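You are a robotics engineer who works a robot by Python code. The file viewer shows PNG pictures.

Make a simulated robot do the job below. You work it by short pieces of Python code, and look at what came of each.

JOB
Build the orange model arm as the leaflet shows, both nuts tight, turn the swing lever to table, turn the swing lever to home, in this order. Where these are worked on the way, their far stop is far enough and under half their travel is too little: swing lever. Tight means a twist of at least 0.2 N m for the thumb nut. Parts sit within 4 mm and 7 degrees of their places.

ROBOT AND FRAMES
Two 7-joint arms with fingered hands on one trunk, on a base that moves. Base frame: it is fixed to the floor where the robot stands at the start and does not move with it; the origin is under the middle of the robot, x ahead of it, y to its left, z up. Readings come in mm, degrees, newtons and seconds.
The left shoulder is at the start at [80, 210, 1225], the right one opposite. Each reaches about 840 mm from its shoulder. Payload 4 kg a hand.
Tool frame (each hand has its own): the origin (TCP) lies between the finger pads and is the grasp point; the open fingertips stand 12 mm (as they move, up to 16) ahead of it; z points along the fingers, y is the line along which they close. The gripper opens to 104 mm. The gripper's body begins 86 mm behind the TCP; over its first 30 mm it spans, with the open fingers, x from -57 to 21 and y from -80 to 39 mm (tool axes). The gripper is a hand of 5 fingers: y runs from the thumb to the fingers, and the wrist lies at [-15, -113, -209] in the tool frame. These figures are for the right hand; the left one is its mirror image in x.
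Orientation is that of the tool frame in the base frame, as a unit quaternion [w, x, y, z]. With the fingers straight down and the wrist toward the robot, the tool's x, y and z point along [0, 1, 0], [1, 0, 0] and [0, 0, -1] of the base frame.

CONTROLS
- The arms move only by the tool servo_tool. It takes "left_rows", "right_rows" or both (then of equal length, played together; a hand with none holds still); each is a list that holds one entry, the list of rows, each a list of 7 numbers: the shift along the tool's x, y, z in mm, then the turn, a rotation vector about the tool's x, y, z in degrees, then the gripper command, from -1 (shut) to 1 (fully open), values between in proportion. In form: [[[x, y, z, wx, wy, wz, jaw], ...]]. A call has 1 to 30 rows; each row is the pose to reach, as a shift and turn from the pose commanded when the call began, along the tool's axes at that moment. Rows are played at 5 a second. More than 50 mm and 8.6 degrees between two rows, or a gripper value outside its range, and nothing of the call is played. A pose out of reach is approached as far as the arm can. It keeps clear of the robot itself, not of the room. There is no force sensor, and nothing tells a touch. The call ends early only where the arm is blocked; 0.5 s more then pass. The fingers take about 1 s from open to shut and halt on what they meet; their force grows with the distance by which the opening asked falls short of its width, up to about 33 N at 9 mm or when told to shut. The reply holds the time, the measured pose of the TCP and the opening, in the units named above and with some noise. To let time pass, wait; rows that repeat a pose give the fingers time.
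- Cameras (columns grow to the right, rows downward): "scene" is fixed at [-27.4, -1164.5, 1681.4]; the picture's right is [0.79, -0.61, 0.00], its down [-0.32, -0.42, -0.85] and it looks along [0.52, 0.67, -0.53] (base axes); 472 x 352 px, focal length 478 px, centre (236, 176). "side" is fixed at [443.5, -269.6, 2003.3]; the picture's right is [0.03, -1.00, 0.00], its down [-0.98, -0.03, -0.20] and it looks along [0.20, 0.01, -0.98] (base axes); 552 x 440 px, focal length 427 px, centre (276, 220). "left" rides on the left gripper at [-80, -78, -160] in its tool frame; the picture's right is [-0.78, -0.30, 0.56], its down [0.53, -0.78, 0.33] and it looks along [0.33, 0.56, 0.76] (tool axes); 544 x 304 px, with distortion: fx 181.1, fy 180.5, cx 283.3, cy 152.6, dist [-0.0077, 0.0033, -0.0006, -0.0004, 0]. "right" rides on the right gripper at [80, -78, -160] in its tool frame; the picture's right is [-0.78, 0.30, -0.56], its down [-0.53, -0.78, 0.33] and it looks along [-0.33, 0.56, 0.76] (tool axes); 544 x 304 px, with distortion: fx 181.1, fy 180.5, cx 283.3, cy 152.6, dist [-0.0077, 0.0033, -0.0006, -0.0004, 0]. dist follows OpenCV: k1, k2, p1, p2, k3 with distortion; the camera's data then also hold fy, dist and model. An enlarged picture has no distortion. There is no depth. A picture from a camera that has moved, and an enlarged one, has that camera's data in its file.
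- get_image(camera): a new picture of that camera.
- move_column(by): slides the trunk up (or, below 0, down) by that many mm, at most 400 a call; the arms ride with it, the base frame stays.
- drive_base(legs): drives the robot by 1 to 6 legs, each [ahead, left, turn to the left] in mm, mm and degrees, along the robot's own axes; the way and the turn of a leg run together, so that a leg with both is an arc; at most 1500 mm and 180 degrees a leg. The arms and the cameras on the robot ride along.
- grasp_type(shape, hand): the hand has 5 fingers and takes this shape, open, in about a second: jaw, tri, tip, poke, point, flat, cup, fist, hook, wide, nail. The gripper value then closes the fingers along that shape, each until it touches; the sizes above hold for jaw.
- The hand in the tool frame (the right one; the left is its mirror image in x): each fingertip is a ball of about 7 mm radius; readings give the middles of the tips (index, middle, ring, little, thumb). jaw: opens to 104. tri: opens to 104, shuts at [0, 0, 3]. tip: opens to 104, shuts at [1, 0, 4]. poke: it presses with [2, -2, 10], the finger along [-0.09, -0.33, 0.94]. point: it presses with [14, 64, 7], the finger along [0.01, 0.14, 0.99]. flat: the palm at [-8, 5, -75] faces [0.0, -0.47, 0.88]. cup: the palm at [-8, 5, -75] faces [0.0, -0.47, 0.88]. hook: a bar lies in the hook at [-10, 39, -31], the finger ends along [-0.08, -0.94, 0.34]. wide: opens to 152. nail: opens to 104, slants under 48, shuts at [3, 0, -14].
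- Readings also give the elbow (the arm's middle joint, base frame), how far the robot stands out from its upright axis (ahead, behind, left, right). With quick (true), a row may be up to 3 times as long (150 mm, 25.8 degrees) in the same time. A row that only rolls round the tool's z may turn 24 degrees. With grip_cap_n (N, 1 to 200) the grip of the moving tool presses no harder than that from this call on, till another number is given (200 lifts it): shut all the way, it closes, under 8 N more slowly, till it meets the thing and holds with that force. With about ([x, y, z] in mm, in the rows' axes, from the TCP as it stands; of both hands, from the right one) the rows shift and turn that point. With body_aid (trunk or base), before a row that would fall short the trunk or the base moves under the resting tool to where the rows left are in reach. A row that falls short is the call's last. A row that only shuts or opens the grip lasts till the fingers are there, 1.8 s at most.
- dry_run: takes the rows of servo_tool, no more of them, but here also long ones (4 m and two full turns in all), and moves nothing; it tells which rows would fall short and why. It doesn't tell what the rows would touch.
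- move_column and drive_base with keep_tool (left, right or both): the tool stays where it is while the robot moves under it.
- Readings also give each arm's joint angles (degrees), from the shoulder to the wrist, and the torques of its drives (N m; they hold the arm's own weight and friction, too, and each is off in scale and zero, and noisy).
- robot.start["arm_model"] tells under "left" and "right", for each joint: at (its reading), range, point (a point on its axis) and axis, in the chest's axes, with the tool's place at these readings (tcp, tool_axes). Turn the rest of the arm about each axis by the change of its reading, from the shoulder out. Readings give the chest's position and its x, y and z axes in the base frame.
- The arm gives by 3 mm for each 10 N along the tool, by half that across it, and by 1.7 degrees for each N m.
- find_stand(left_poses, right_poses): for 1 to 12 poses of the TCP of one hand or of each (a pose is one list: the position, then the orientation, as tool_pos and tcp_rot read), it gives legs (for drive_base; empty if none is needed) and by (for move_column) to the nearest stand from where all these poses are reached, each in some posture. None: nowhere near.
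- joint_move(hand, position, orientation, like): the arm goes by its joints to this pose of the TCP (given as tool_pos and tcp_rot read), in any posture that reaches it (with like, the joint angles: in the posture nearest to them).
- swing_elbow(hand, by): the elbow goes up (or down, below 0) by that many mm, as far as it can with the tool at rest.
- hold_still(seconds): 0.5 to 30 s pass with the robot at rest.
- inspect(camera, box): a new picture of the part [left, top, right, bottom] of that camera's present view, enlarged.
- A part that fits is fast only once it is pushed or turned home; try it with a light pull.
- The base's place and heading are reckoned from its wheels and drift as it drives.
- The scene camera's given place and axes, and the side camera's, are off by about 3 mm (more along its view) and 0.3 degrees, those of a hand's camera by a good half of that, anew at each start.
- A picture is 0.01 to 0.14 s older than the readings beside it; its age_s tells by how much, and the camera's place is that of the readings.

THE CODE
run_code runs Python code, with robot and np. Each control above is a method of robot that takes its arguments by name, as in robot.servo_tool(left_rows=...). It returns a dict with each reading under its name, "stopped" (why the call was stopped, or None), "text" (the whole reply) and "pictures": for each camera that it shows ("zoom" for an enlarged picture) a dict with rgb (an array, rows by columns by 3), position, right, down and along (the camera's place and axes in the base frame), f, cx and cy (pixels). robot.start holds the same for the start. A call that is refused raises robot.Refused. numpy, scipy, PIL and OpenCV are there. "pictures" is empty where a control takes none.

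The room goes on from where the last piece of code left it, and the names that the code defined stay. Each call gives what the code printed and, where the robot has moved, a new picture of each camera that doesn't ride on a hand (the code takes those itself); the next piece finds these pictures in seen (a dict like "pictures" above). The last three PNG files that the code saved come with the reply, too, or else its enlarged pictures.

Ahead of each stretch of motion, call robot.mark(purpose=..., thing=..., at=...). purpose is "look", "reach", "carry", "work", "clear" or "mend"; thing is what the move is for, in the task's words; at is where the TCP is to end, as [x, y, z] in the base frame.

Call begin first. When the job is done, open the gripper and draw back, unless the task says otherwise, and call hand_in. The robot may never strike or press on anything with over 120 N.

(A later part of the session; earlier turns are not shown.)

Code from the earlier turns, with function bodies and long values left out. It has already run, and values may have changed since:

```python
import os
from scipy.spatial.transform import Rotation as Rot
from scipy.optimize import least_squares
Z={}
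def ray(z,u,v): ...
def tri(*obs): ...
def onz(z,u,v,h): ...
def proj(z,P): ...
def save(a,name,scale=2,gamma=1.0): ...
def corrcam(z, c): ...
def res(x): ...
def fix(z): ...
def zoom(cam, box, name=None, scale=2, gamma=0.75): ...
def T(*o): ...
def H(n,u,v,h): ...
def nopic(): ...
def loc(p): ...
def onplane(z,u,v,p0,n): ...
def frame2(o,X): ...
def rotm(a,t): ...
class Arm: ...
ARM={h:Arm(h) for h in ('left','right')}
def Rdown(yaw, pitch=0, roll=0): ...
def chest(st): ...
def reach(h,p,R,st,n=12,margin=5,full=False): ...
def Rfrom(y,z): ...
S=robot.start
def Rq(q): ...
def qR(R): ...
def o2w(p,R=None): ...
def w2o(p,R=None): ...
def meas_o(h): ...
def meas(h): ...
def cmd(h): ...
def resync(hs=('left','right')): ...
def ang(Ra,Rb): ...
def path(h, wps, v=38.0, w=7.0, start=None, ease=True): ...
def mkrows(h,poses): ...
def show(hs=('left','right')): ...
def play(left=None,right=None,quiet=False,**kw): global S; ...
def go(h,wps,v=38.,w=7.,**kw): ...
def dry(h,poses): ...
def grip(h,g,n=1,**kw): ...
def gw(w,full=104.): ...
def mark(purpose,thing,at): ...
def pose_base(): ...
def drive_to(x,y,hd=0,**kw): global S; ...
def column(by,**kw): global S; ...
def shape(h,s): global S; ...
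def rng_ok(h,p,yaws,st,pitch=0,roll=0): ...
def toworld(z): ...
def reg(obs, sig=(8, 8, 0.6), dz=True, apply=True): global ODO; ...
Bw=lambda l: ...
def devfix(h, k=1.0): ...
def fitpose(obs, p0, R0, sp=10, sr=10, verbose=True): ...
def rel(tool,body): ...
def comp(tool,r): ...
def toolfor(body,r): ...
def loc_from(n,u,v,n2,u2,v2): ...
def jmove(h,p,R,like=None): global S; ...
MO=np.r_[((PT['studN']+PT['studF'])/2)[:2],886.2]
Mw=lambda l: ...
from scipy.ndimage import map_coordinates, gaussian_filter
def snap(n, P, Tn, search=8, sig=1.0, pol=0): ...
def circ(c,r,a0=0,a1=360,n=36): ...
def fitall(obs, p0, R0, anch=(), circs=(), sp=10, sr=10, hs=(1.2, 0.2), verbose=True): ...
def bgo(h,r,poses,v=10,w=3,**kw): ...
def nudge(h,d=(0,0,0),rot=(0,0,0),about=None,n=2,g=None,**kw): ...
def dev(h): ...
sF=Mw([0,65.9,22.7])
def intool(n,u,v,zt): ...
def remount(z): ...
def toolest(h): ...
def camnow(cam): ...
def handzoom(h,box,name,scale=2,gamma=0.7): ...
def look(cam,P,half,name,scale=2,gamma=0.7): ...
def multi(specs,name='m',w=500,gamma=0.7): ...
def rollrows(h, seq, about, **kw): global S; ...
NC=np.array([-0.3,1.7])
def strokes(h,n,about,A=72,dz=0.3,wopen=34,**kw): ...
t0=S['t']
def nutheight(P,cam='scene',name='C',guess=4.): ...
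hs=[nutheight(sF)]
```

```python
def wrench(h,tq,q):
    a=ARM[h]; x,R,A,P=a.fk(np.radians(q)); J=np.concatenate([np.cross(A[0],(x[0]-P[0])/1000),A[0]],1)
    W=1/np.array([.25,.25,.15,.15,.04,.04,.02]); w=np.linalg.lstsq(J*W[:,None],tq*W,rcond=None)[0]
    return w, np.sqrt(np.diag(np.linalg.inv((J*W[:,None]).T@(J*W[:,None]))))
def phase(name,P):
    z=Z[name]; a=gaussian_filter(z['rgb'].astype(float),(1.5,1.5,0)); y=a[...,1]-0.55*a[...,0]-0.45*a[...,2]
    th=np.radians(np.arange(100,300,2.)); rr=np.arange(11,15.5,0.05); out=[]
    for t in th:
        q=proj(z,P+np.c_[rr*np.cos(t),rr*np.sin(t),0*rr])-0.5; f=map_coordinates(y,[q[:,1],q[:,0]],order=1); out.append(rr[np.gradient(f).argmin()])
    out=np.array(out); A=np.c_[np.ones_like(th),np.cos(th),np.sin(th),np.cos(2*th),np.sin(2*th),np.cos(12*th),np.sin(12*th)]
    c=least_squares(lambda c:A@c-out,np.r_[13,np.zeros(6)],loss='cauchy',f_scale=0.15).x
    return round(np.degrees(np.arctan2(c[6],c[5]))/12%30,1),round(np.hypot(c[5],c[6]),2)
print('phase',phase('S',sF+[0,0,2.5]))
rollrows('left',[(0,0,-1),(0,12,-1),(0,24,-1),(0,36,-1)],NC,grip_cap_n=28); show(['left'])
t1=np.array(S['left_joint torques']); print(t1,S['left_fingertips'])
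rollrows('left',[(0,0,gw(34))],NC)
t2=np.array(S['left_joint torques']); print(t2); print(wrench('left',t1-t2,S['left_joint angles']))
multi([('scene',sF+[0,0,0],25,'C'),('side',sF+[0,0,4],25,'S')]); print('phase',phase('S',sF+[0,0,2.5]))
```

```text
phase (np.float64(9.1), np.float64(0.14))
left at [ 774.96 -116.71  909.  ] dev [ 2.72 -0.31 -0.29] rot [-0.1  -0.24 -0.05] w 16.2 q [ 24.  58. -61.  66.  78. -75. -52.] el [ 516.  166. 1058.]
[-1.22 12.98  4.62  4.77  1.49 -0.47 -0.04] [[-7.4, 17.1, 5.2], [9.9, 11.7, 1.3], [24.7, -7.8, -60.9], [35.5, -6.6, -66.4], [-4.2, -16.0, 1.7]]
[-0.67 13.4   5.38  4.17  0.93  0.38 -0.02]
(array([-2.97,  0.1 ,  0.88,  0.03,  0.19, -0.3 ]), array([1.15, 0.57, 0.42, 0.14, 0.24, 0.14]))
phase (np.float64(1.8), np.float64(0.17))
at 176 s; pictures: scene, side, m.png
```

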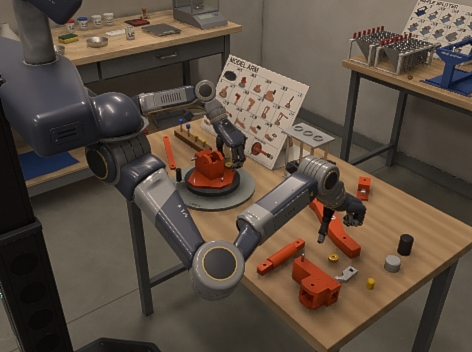

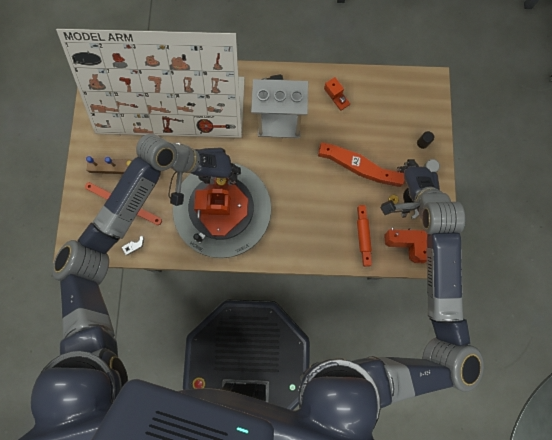

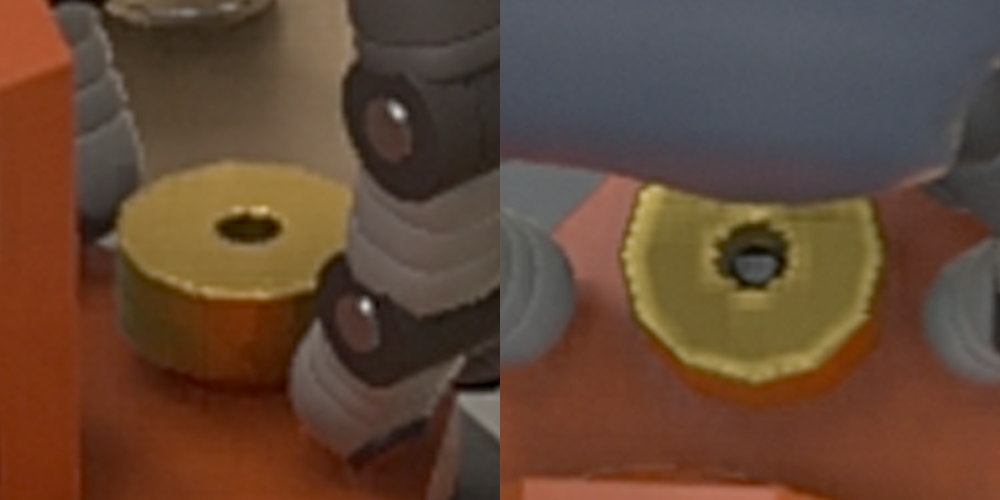

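```python
rollrows('left',[(0,-18,gw(34)),(0,-36,gw(34)),(0,-36,-1),(0,-21,-1),(0,-6,-1)],NC,grip_cap_n=200)
L_=[np.array(S['left_joint torques'])]; print(S['left_fingertips'])
rollrows('left',[(0,12,-1)],NC); L_.append(np.array(S['left_joint torques'])); print(S['left_fingertips']); show(['left'])
rollrows('left',[(0,0,gw(36))],NC)
t2=np.array(S['left_joint torques']); print(L_,t2); print(wrench('left',L_[1]-t2,S['left_joint angles']))
multi([('scene',sF+[0,0,0],25,'C'),('side',sF+[0,0,4],25,'S')]); print('phase',phase('S',sF+[0,0,2.5]))
```

```text
[[-11.4, 12.0, 4.5], [8.3, 15.0, 3.0], [26.0, -6.0, -64.0], [36.1, -6.4, -69.3], [-5.4, -14.8, 1.7]]
[[-11.3, 10.1, 2.9], [9.2, 16.5, 3.0], [25.0, -5.2, -65.8], [37.3, -5.1, -70.8], [-4.7, -15.3, 2.4]]
left at [ 768.36 -116.91  907.8 ] dev [-4.06 -0.5  -1.49] rot [0.11 0.46 0.2 ] w 14.6 q [ 22.  60. -61.  63.  81. -78. -58.] el [ 525.  158. 1065.]
[array([-0.12, 14.01,  5.83,  4.2 ,  0.2 ,  0.73, -0.14]), array([ 0.59, 16.08,  7.34,  3.53, -0.1 ,  1.79, -0.33])] [-0.71 13.29  5.27  4.18  1.02  0.31 -0.04]
(array([ 7.78,  0.77,  2.02,  0.29, -0.01, -0.01]), array([1.2 , 0.56, 0.41, 0.13, 0.25, 0.14]))
phase (np.float64(16.4), np.float64(0.15))
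at 185 s; pictures: scene, side, m.png
```

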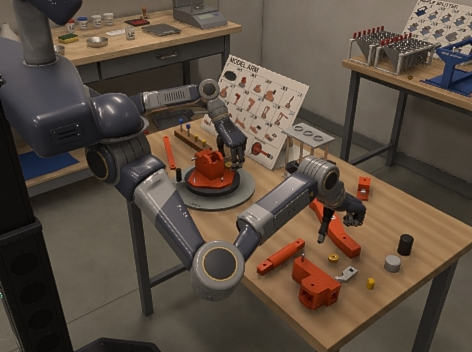

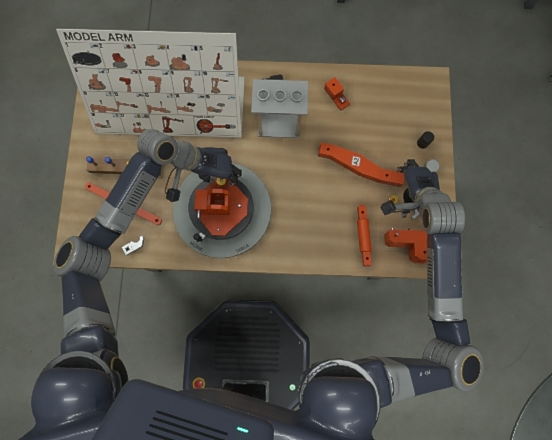

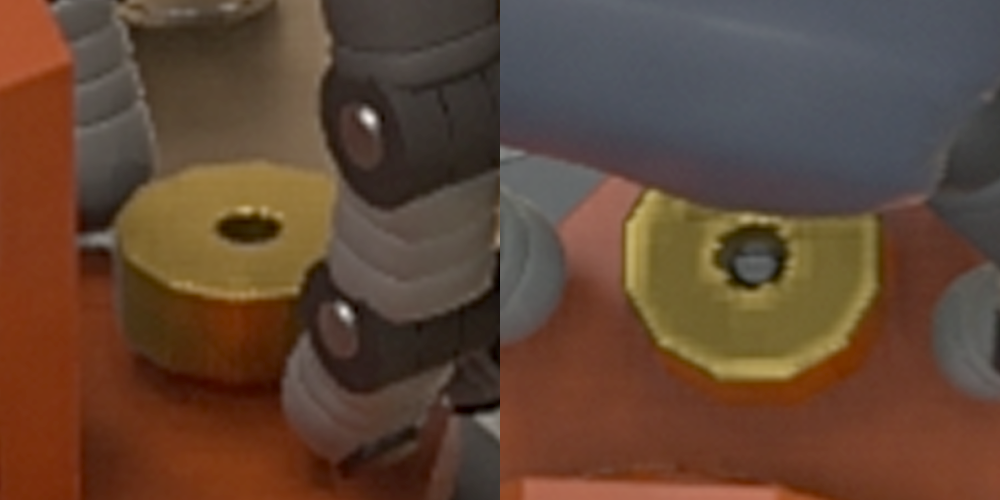

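```python
print(nutheight(sF,guess=2.5)); os.remove('n0.png')
def nutstate(h,P,t0=None,tag=''):
    multi([('side',P,25,'S'),(h,P,30,'Hh')],name='m'+tag)
    t=meas(h); tips=[t[0]+t[1]@np.array(f)-P for f in S[h+'_fingertips']]
    tips=[t[1].T@tips[i] for i in (0,1,4)]
    tq=np.array(S[h+'_joint torques'])
    print('phase',phase('S',P),'tips rel nut (tool axes)',[x.round(1).tolist() for x in tips],'dev',dev(h),'wrench',None if t0 is None else wrench(h,tq-t0,S[h+'_joint angles'])[0])
    return tq
PN=sF+[0,0,2.5]
p,R=cmd('left'); nc=R.T@(PN-p); print(nc)
tp=PN-R@np.array([-6.5,0.5,nc[2]])
go('left',[(tp,R)],v=4)
t0=nutstate('left',PN,None,'0')
grip('left',-1,grip_cap_n=30,quiet=True)
nutstate('left',PN,t0,'1')
```

```text
2.38
[-3.06  1.24 -2.11]
left at [ 773.54 -118.29  909.6 ] dev [-2.35 -1.31  0.31] rot [ 0.22  0.35 -0.03] w 36.4 q [ 22.  60. -61.  61.  81. -78. -59.] el [ 529.  159. 1070.]
phase (np.float64(17.5), np.float64(0.17)) tips rel nut (tool axes) [[-4.2, 25.9, 5.4], [12.5, 25.4, 6.2], [3.6, -25.5, 4.9]] dev [-2.35 -1.31  0.31] wrench None
phase (np.float64(19.9), np.float64(0.14)) tips rel nut (tool axes) [[-3.3, 16.0, 6.8], [15.1, 12.3, 5.8], [6.8, -17.1, 5.7]] dev [-0.45 -0.74 -0.69] wrench [ 1.9   0.01 -1.2  -0.19  0.52 -0.39]
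at 191 s; pictures: scene, side, m0.png, m1.png
```

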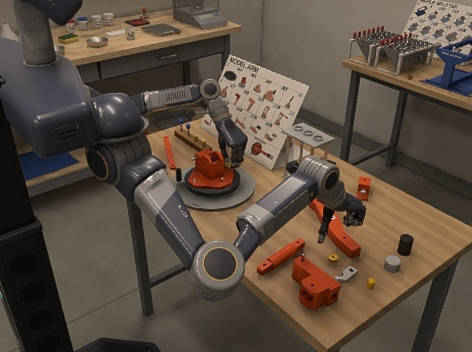

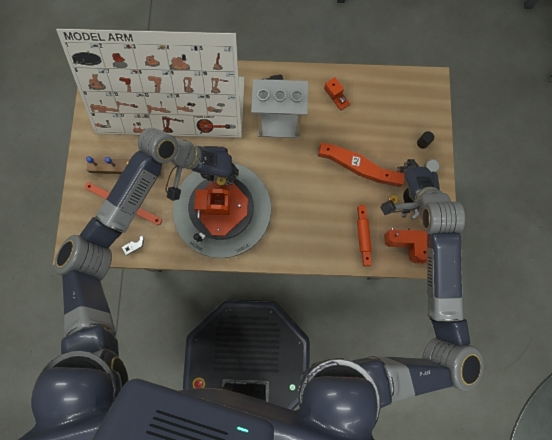

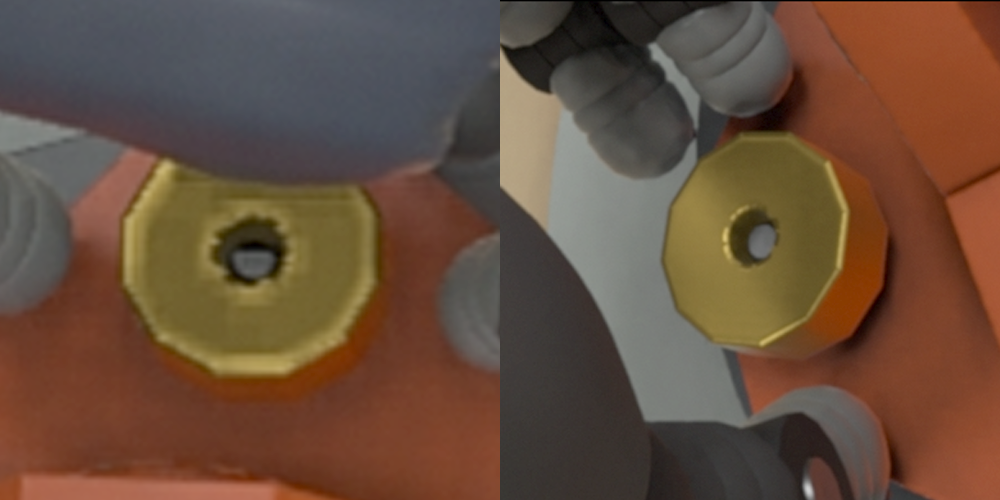

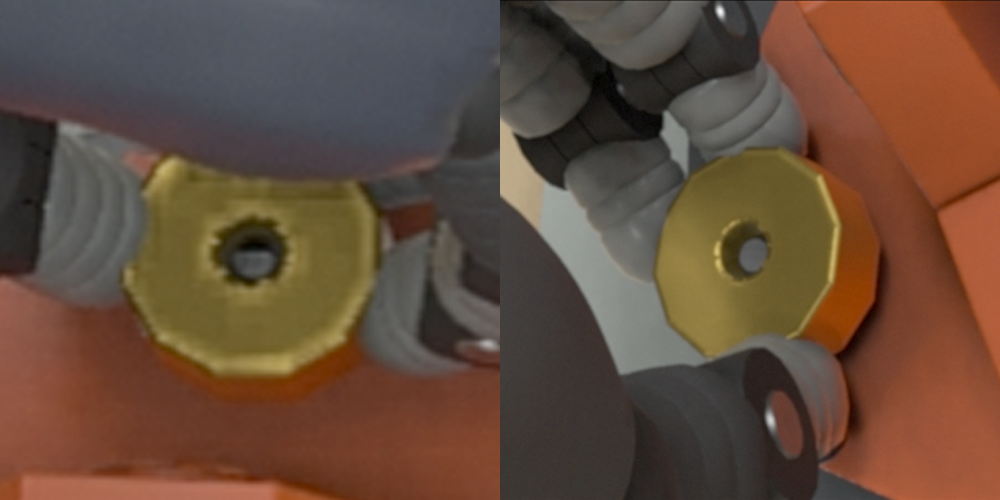

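```python
rollrows('left',[(0,6,-1),(0,12,-1)],(-6.5,0.5))
t1=nutstate('left',PN,t0,'0')
rollrows('left',[(0,6,-1),(0,12,-1)],(-6.5,0.5))
t1=np.array(S['left_joint torques']); nutstate('left',PN,None,'1')
rollrows('left',[(0,0,gw(36))],(-6.5,0.5))
t2=np.array(S['left_joint torques']); print(t1,t2,wrench('left',t1-t2,S['left_joint angles']))
nutstate('left',PN,None,'2')
```

```text
phase (np.float64(17.0), np.float64(0.17)) tips rel nut (tool axes) [[1.2, 14.0, 6.9], [14.0, 8.3, 5.0], [2.8, -18.1, 5.6]] dev [ 1.32  0.9  -0.39] wrench [ 1.11 -1.66  0.9   0.12  1.5  -1.08]
phase (np.float64(10.1), np.float64(0.18)) tips rel nut (tool axes) [[-1.5, 17.2, 6.4], [16.5, 6.3, 6.2], [4.2, -17.2, 5.3]] dev [ 0.95  0.64 -0.29] wrench None
[-2.16 14.25  4.33  4.91  2.11 -0.59 -0.17] [-0.72 15.42  4.49  3.82  1.15 -0.02 -0.06] (array([-5.17, -1.36,  0.3 , -0.38, -0.36, -0.03]), array([1.51, 0.57, 0.4 , 0.12, 0.32, 0.18]))
phase (np.float64(8.8), np.float64(0.15)) tips rel nut (tool axes) [[-4.0, 26.0, 6.4], [14.3, 26.2, 5.1], [5.1, -24.1, 4.1]] dev [-1.77 -0.72  0.61] wrench None
at 199 s; pictures: scene, side, m0.png, m1.png, m2.png
```

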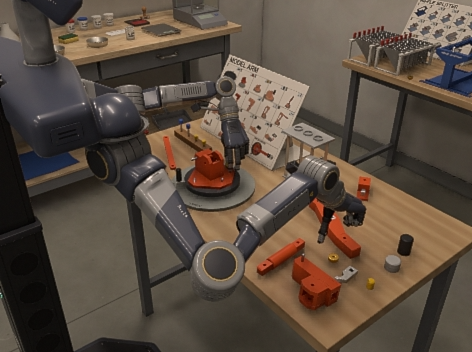

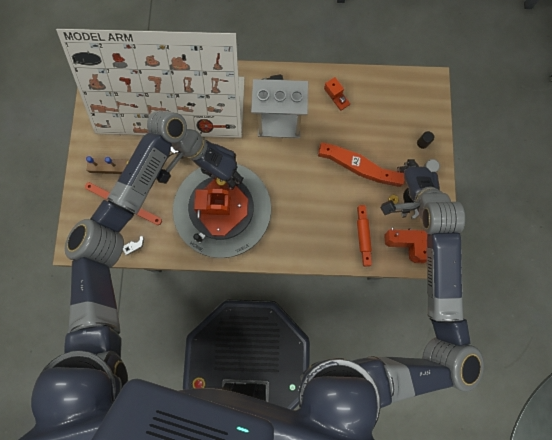

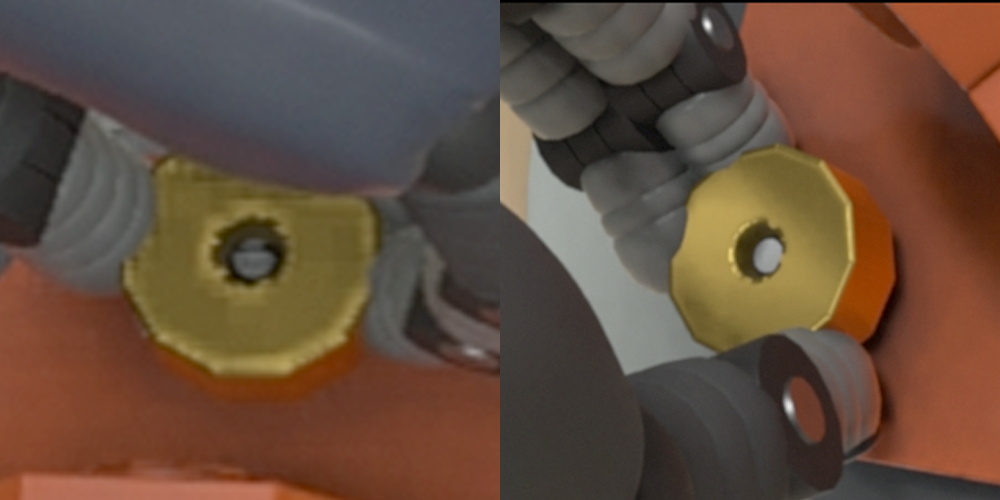

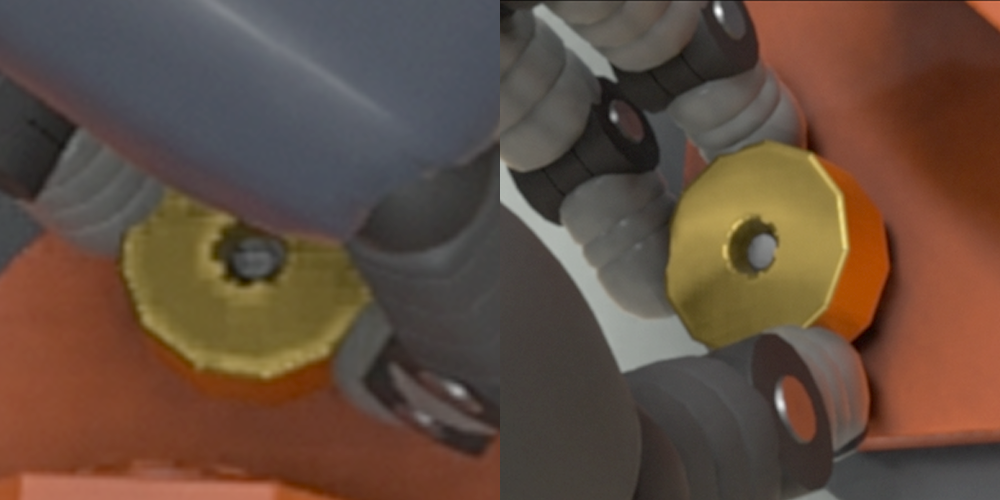

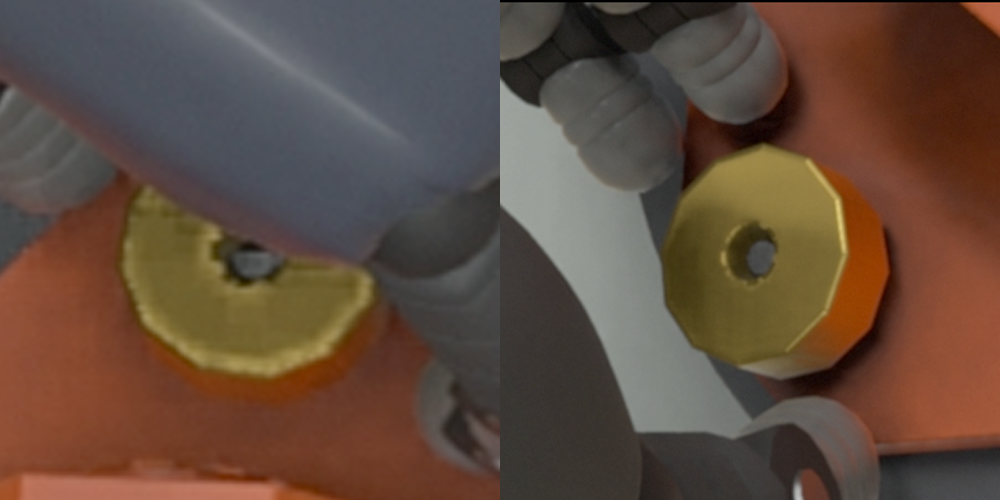

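```python
R=Rdown(-96); tp=PN-R@np.array([-10.5,0.5,-2.1])
go('left',[(tp,R,gw(36))],v=4,w=8)
t0=np.array(S['left_joint torques'])
grip('left',-1,grip_cap_n=200,quiet=True)
t1=nutstate('left',PN,t0,'0'); print(S['left_gripper_width'])
```

```text
left at [ 779.33 -118.87  909.4 ] dev [-0.59 -0.46  0.1 ] rot [-0.13 -0.22  0.03] w 35.7 q [ 18.  63. -60.  54.  85. -82. -70.] el [ 540.  142. 1080.]
phase (np.float64(10.1), np.float64(0.14)) tips rel nut (tool axes) [[-0.2, 17.3, 5.1], [17.5, 7.2, 6.3], [8.7, -19.6, 4.5]] dev [-1.4  -0.84  0.2 ] wrench [ 0.68  1.3   0.27  0.23  0.31 -0.17]
14.6
at 204 s; pictures: scene, side, m0.png
```

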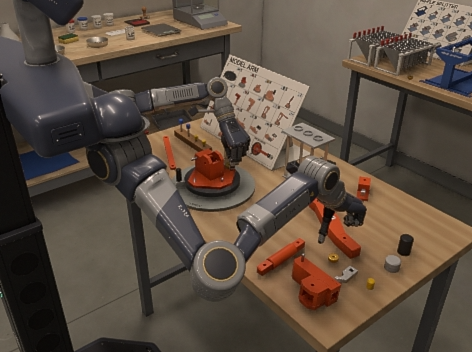

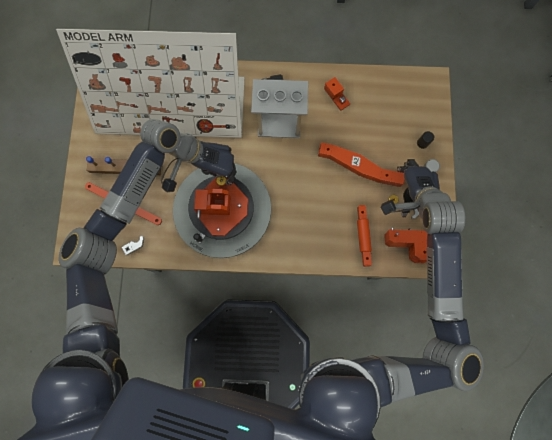

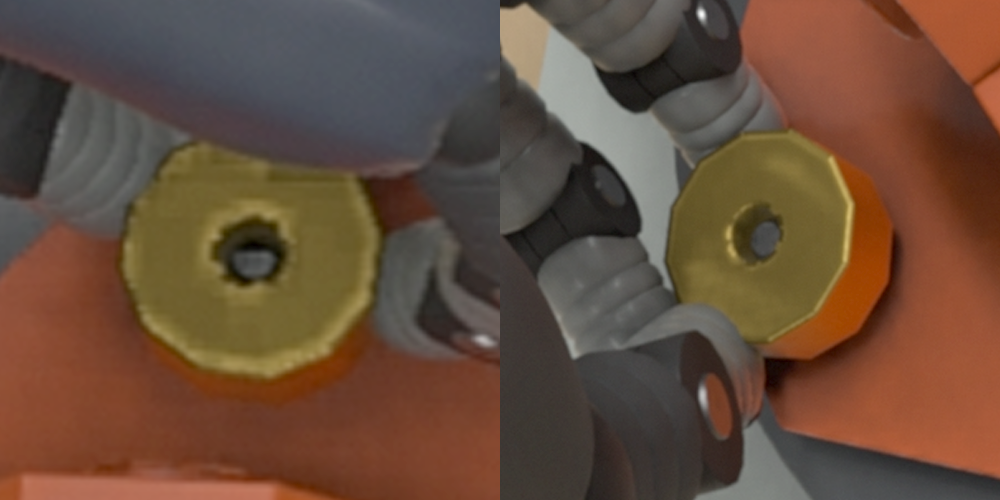

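```python
for k in range(2):
    rollrows('left',[(0,4,-1),(0,8,-1)],(0,-19))
    t1=nutstate('left',PN,t0,str(k))
rollrows('left',[(0,0,gw(38))],(0,-19))
t2=np.array(S['left_joint torques']); print(t1,t2,wrench('left',t1-t2,S['left_joint angles']))
nutstate('left',PN,None,'2')
```

```text
phase (np.float64(3.5), np.float64(0.64)) tips rel nut (tool axes) [[0.3, -3.4, 0.9], [18.6, -5.4, 1.9], [7.9, -5.1, 2.7]] dev [-0.5  -1.98  1.5 ] wrench [-0.05  2.41  1.96  0.36  0.18 -0.16]
phase (np.float64(3.8), np.float64(0.28)) tips rel nut (tool axes) [[-2.3, -6.1, 2.2], [16.0, -8.1, 3.2], [5.3, -7.8, 4.0]] dev [ 0.26 -0.37  0.2 ] wrench [ 6.39  1.95  0.44  0.41  1.61 -0.91]
[ 0.78 15.6   3.93  2.88  0.6  -0.43 -0.04] [-1.09 15.48  4.49  3.73  1.31 -0.04 -0.07] (array([-0.39,  3.82, -0.39, -0.04, -0.05,  0.06]), array([1.53, 0.57, 0.41, 0.12, 0.33, 0.18]))
phase (np.float64(8.8), np.float64(0.4)) tips rel nut (tool axes) [[-5.6, 22.4, 6.0], [11.3, 22.5, 6.3], [3.2, -32.2, 4.2]] dev [-1.12  1.15  0.2 ] wrench None
at 212 s; pictures: scene, side, m0.png, m1.png, m2.png
```

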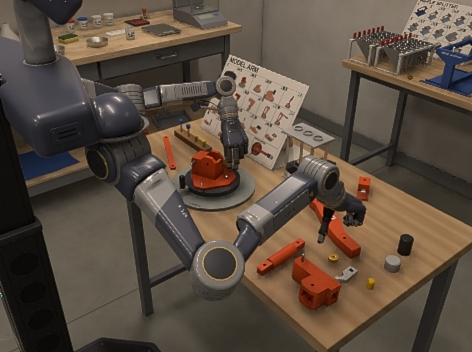

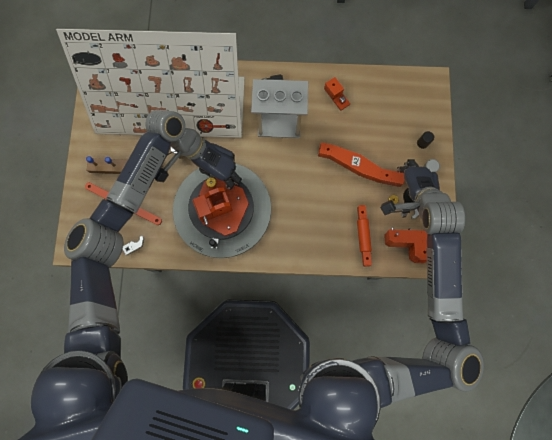

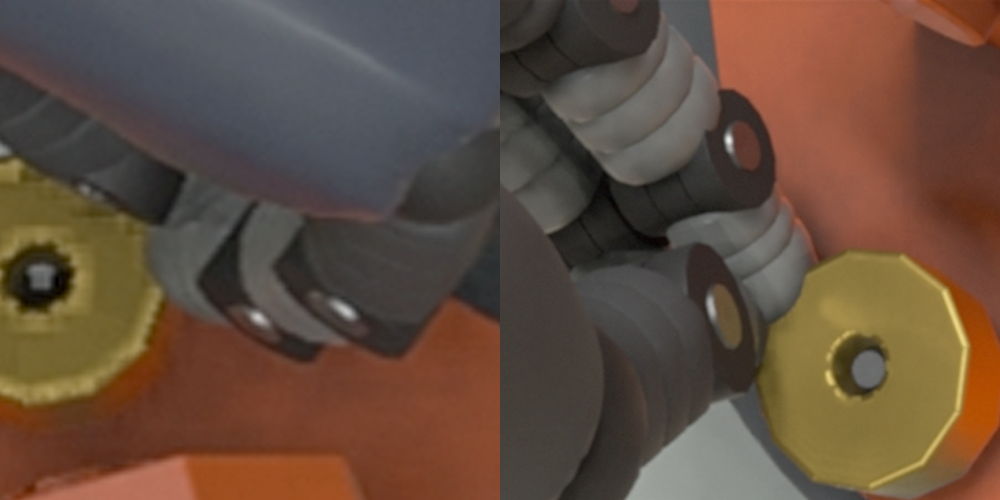

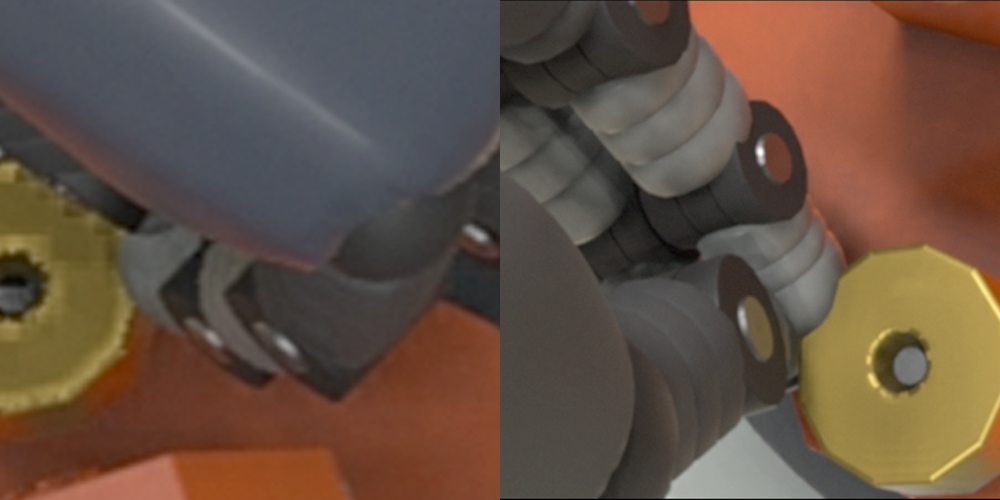

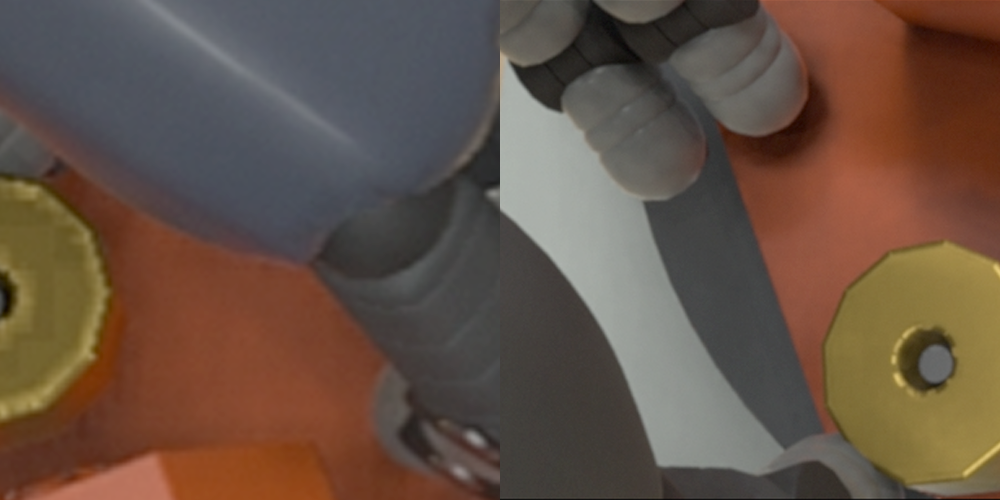

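```python
look('side',Mw([0,0,20]),115,'S10')
```

```text
at 214 s; pictures: S10.png
```

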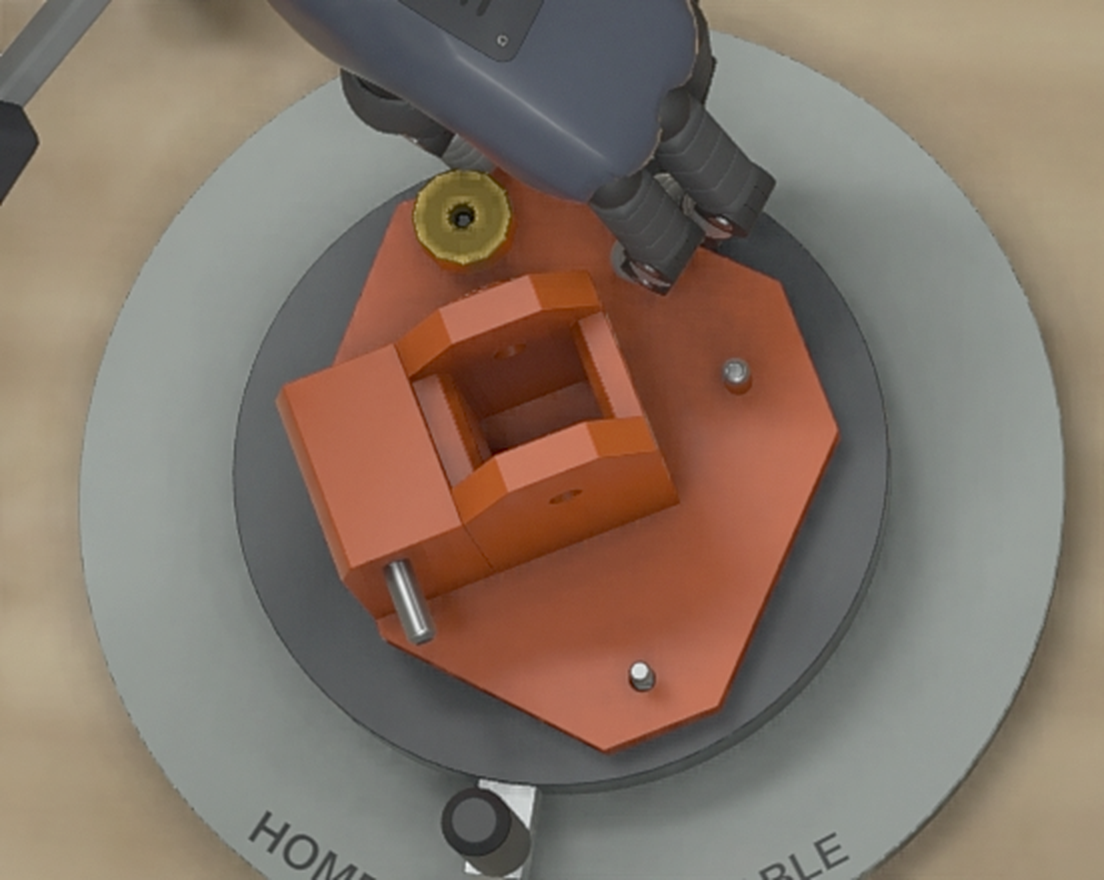

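```python
a=H('S10',462,216,911.4); b=H('S10',639,670,908.9); TH=np.degrees(np.arctan2(a[1]-b[1],a[0]-b[0]))+0.24; print(a,b,(a+b)/2,TH)
mark('mend','thumb nut',PN)
def rotz(p,R,th,c=None):
    c=MO if c is None else c; Q=Rot.from_euler('z',th,degrees=True).as_matrix(); return c+Q@(np.array(p)-c),Q@R
NC2=np.array([-2.5,0.7,-2.1])
R0=Rdown(-45); p0=PN-R0@NC2
p1,R1=rotz(p0,R0,TH); p,R=cmd('left')
pl=path('left',[(p+[5,1,10],Rdown(-106)),(p+[1,8,20],Rdown(-85),gw(40)),(p1+[2,1,19],Rdown(-35)),(p1,R1)],v=10,w=8.3)
print(len(pl),dry('left',pl)[:40])
play(left=pl)
grip('left',-1,grip_cap_n=14,quiet=True)
play(left=[(*rotz(p0,R0,th),-1) for th in np.linspace(TH,-0.8,6)[1:]])
multi([('side',MO+[0,0,20],110,'S'),('scene',sF,25,'C')])
```

```text
[763.65 -90.98 911.4 ] [ 643.42 -144.01  908.9 ] [ 703.53 -117.5   910.15] 24.042810928089242
13 every row is in reach
left fingertips at
left at [763.87 -87.65 909.5 ] dev [-0.19  0.71  0.2 ] rot [-0.03 -0.16  0.2 ] w 39.0 q [ 33.  48. -69.  93.  31. -73.  24.] el [ 465.  179. 1018.]
left at [ 770.66 -117.05  909.  ] dev [-0.07 -0.56 -0.3 ] rot [0.17 0.19 0.02] w 18.2 q [ 31.  53. -69.  84.  53. -66.  -5.] el [ 490.  184. 1042.]
at 222 s; pictures: scene, side, m.png
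```

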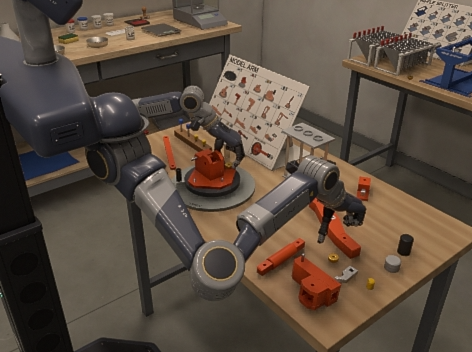

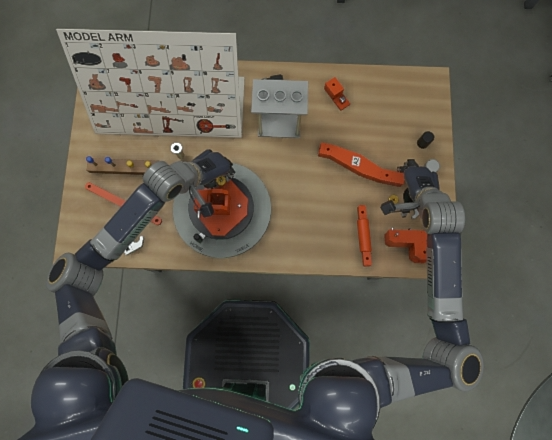

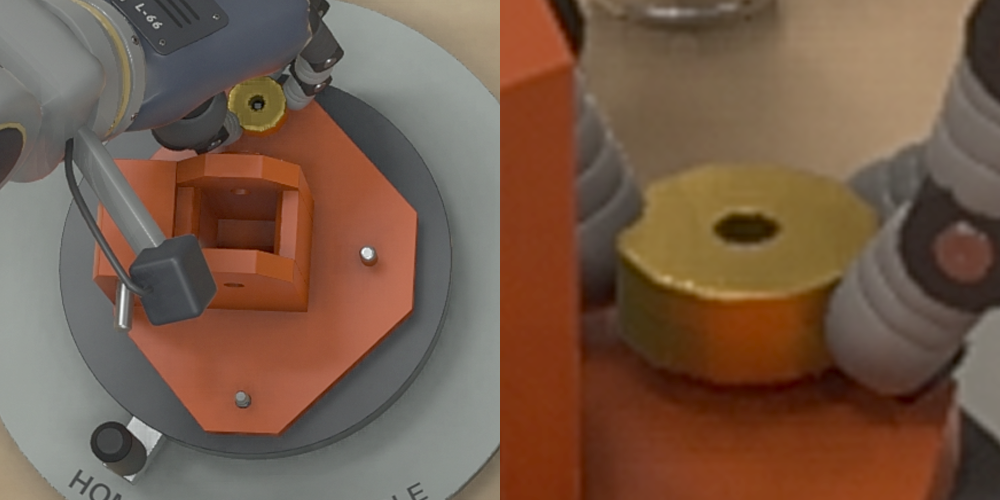

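```python
mark('work','thumb nut',sF)
nutstate('left',PN,None,'0')
rollrows('left',[(0,0,-1),(0,12,-1),(0,24,-1),(0,36,-1)],NC2,grip_cap_n=28)
nutstate('left',PN,None,'1')
rollrows('left',[(0,11,-1),(0,22,-1),(0,33,-1)],NC2)
nutstate('left',PN,None,'2'); t1=np.array(S['left_joint torques'])
rollrows('left',[(0,0,gw(35))],NC2); t2=np.array(S['left_joint torques']); print(t1,t2,wrench('left',t1-t2,S['left_joint angles'])[0],dev('left'))
rollrows('left',[(0,-23,gw(35)),(0,-46,gw(35)),(0,-69,gw(35))],NC2)
print(nutheight(sF,guess=2.4)); os.remove('n0.png'); nutstate('left',PN,None,'3')
```

```text
phase (np.float64(10.5), np.float64(0.2)) tips rel nut (tool axes) [[-7.9, 17.0, 6.6], [11.0, 14.6, 6.6], [2.3, -17.0, 4.4]] dev [-0.07 -0.56 -0.3 ] wrench None
phase (np.float64(7.6), np.float64(0.19)) tips rel nut (tool axes) [[-3.5, 12.2, 8.0], [16.3, 5.4, 6.3], [-3.5, -17.9, 5.5]] dev [ 2.91  3.98 -1.2 ] wrench None
phase (np.float64(24.1), np.float64(0.13)) tips rel nut (tool axes) [[-3.6, 15.9, 9.0], [15.6, 3.6, 6.1], [-5.6, -16.2, 5.7]] dev [ 3.55  0.63 -2.  ] wrench None
[-2.19 12.43  3.42  5.99  2.75 -2.04 -0.07] [-0.19 15.18  4.43  3.86  1.13 -0.05  0.  ] [-14.89   0.03   1.21  -0.67  -1.11   0.18] [-1.15  0.4   0.6 ]
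2.4
phase (np.float64(24.4), np.float64(0.17)) tips rel nut (tool axes) [[-6.2, 26.3, 5.7], [9.4, 25.0, 5.7], [0.2, -25.2, 5.2]] dev [ 0.53 -0.87  0.  ] wrench None
at 232 s; pictures: scene, side, m1.png, m2.png, m3.png
```

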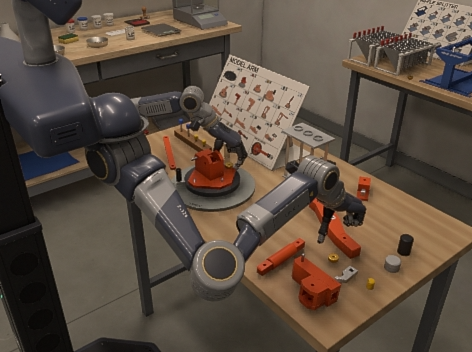

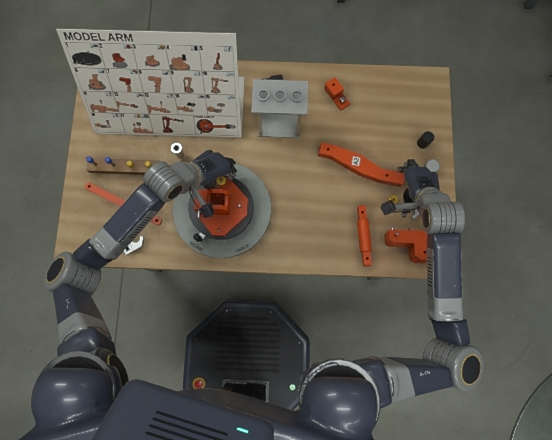

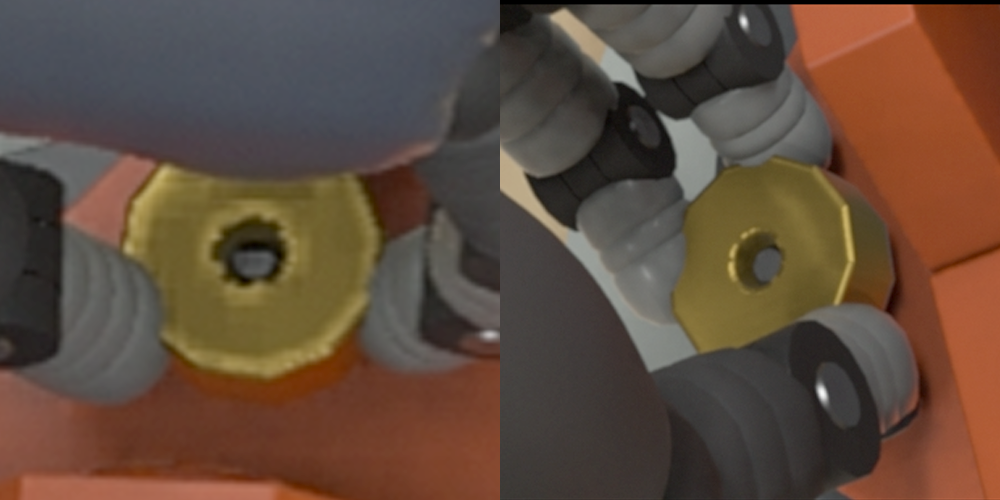

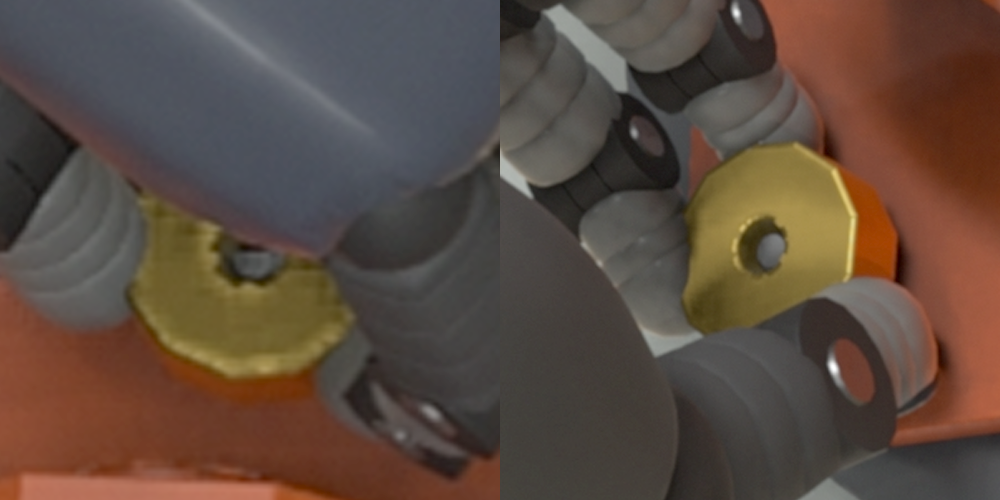

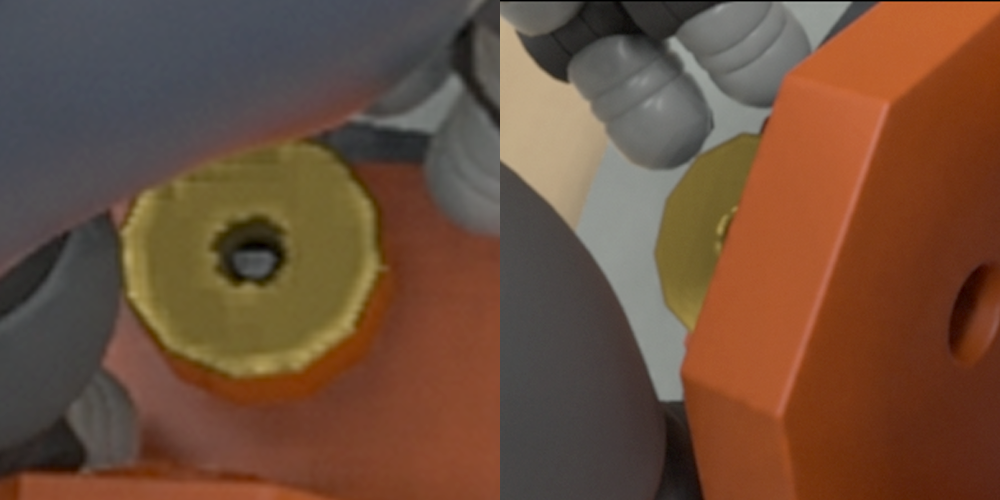

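```python
R=Rdown(-85); NC3=np.array([-1.5,0.3,-2.1]); tp=PN-R@NC3
go('left',[(tp,R,gw(40))],v=4,w=8.3,quiet=True)
shape('left','tip')
t0=np.array(S['left_joint torques'])
grip('left',-1,grip_cap_n=30,quiet=True)
nutstate('left',PN,t0,'0'); print(S['left_fingertips'])
```

```text
[[-0.5, 59.0, 1.8], [9.4, -3.2, -44.6], [24.6, -7.4, -54.8], [37.1, -9.5, -61.4], [-0.1, -58.7, 2.1]]
phase (np.float64(23.1), np.float64(0.11)) tips rel nut (tool axes) [[3.2, 16.5, 6.0], [11.3, -2.5, -49.8], [1.7, -18.8, 4.9]] dev [1.16 0.02 0.3 ] wrench [-3.4   0.86 -0.82 -0.22 -0.55  0.27]
[[0.5, 16.7, 4.2], [8.6, -2.3, -51.6], [24.5, -6.3, -60.7], [36.2, -8.4, -66.1], [-1.0, -18.6, 3.1]]
at 241 s; pictures: scene, side, m0.png
```

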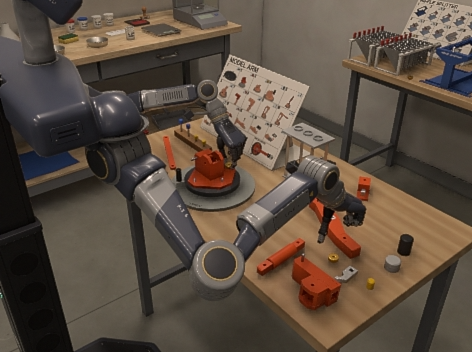

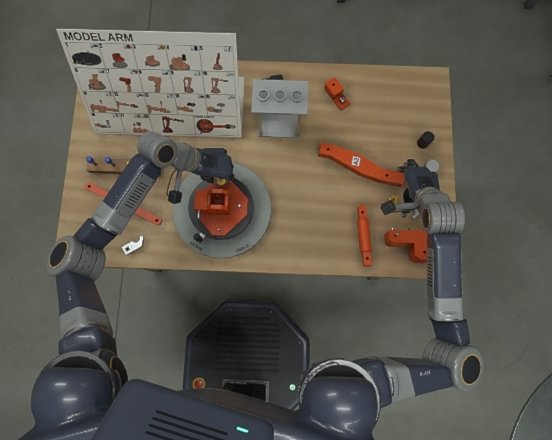

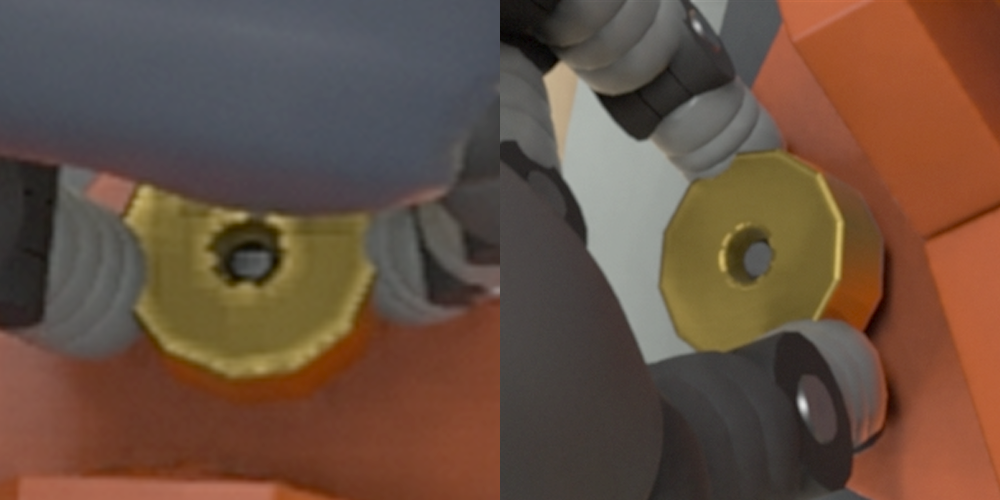

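```python
for k in range(2):
    rollrows('left',[(0,3.5,-1),(0,7,-1)],(-1,-16))
    t1=nutstate('left',PN,t0,str(k)); print(t1, S['left_fingertips'][0],S['left_fingertips'][4])
```

```text
phase (np.float64(23.4), np.float64(0.14)) tips rel nut (tool axes) [[3.3, 16.3, 6.1], [11.8, -3.0, -56.0], [0.2, -18.7, 4.6]] dev [3.3  0.09 0.2 ] wrench [-5.65  0.39 -0.44 -0.07 -0.19 -0.11]
[-0.98 12.61  4.15  4.76  1.52 -0.78 -0.04] [0.5, 16.7, 4.2] [-2.6, -18.3, 2.7]
phase (np.float64(25.0), np.float64(0.12)) tips rel nut (tool axes) [[-9.6, 12.1, 7.4], [1.4, -2.2, -54.6], [-7.2, -16.1, 5.3]] dev [-5.14  0.37 -1.1 ] wrench [ 9.9  -2.05  2.49  0.5   0.98 -0.66]
[-0.48 16.58  7.08  3.61  0.65  1.41 -0.25] [-2.0, 11.7, 4.1] [0.4, -16.5, 2.0]
at 246 s; pictures: scene, side, m0.png, m1.png
```

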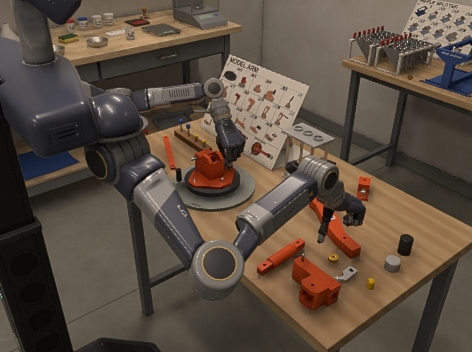

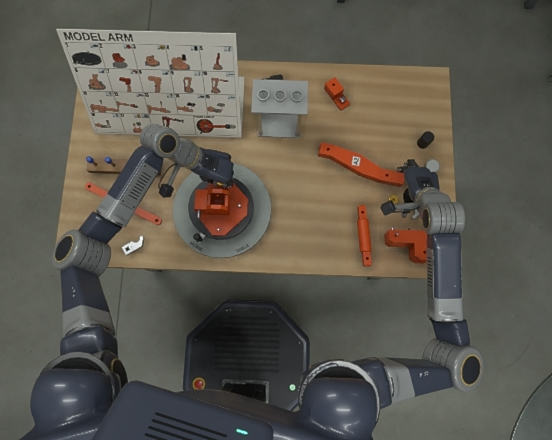

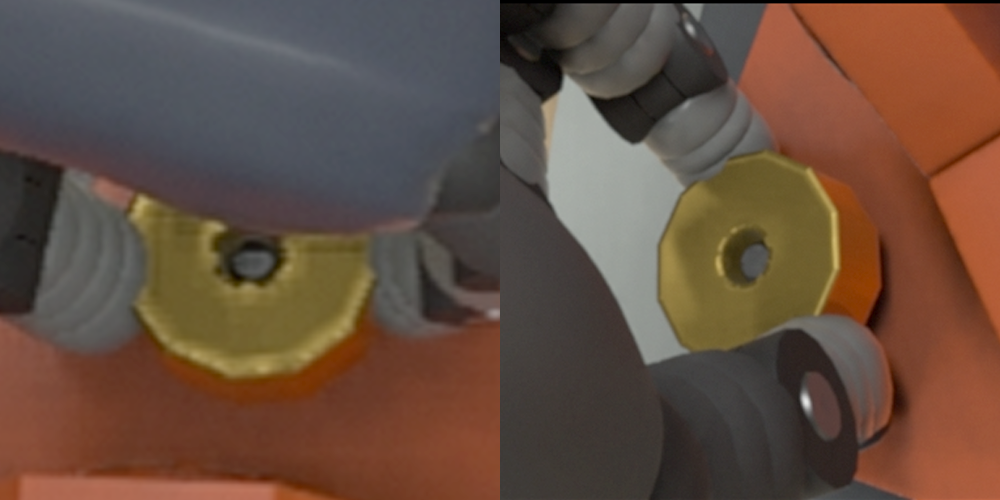

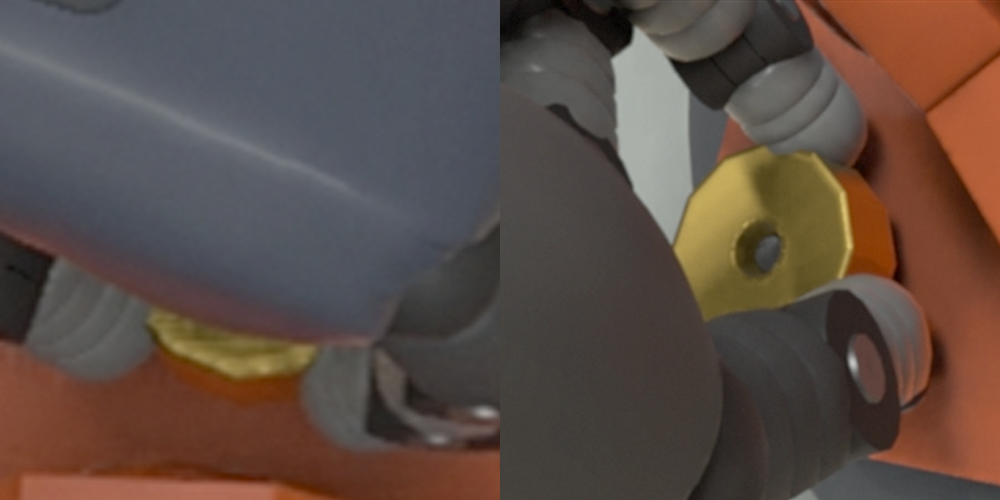

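```python
rollrows('left',[(0,0,gw(42))],(0,0)); t2=np.array(S['left_joint torques']); print(t1,t2,wrench('left',t1-t2,S['left_joint angles'])[0],dev('left'))
def nh(P,guess,n=6):
    v=[nutheight(P,guess=guess) for k in range(n)]; os.remove('n0.png'); return round(float(np.mean(v)),3),round(float(np.std(v)),3)
multi([('scene',sF,25,'C'),('side',PN,25,'S'),('left',PN,25,'L')]); print(phase('S',PN)); print(nh(sF,2.4))
```

```text
[-0.48 16.58  7.08  3.61  0.65  1.41 -0.25] [-0.67 13.83  5.27  3.72  1.1   0.17 -0.05] [ 7.27 -1.29  2.98  0.42  0.27 -0.21] [ 0.16 -0.21  0.7 ]
(np.float64(25.3), np.float64(0.15))
(2.505, 0.005)
at 254 s; pictures: scene, side, m.png
```

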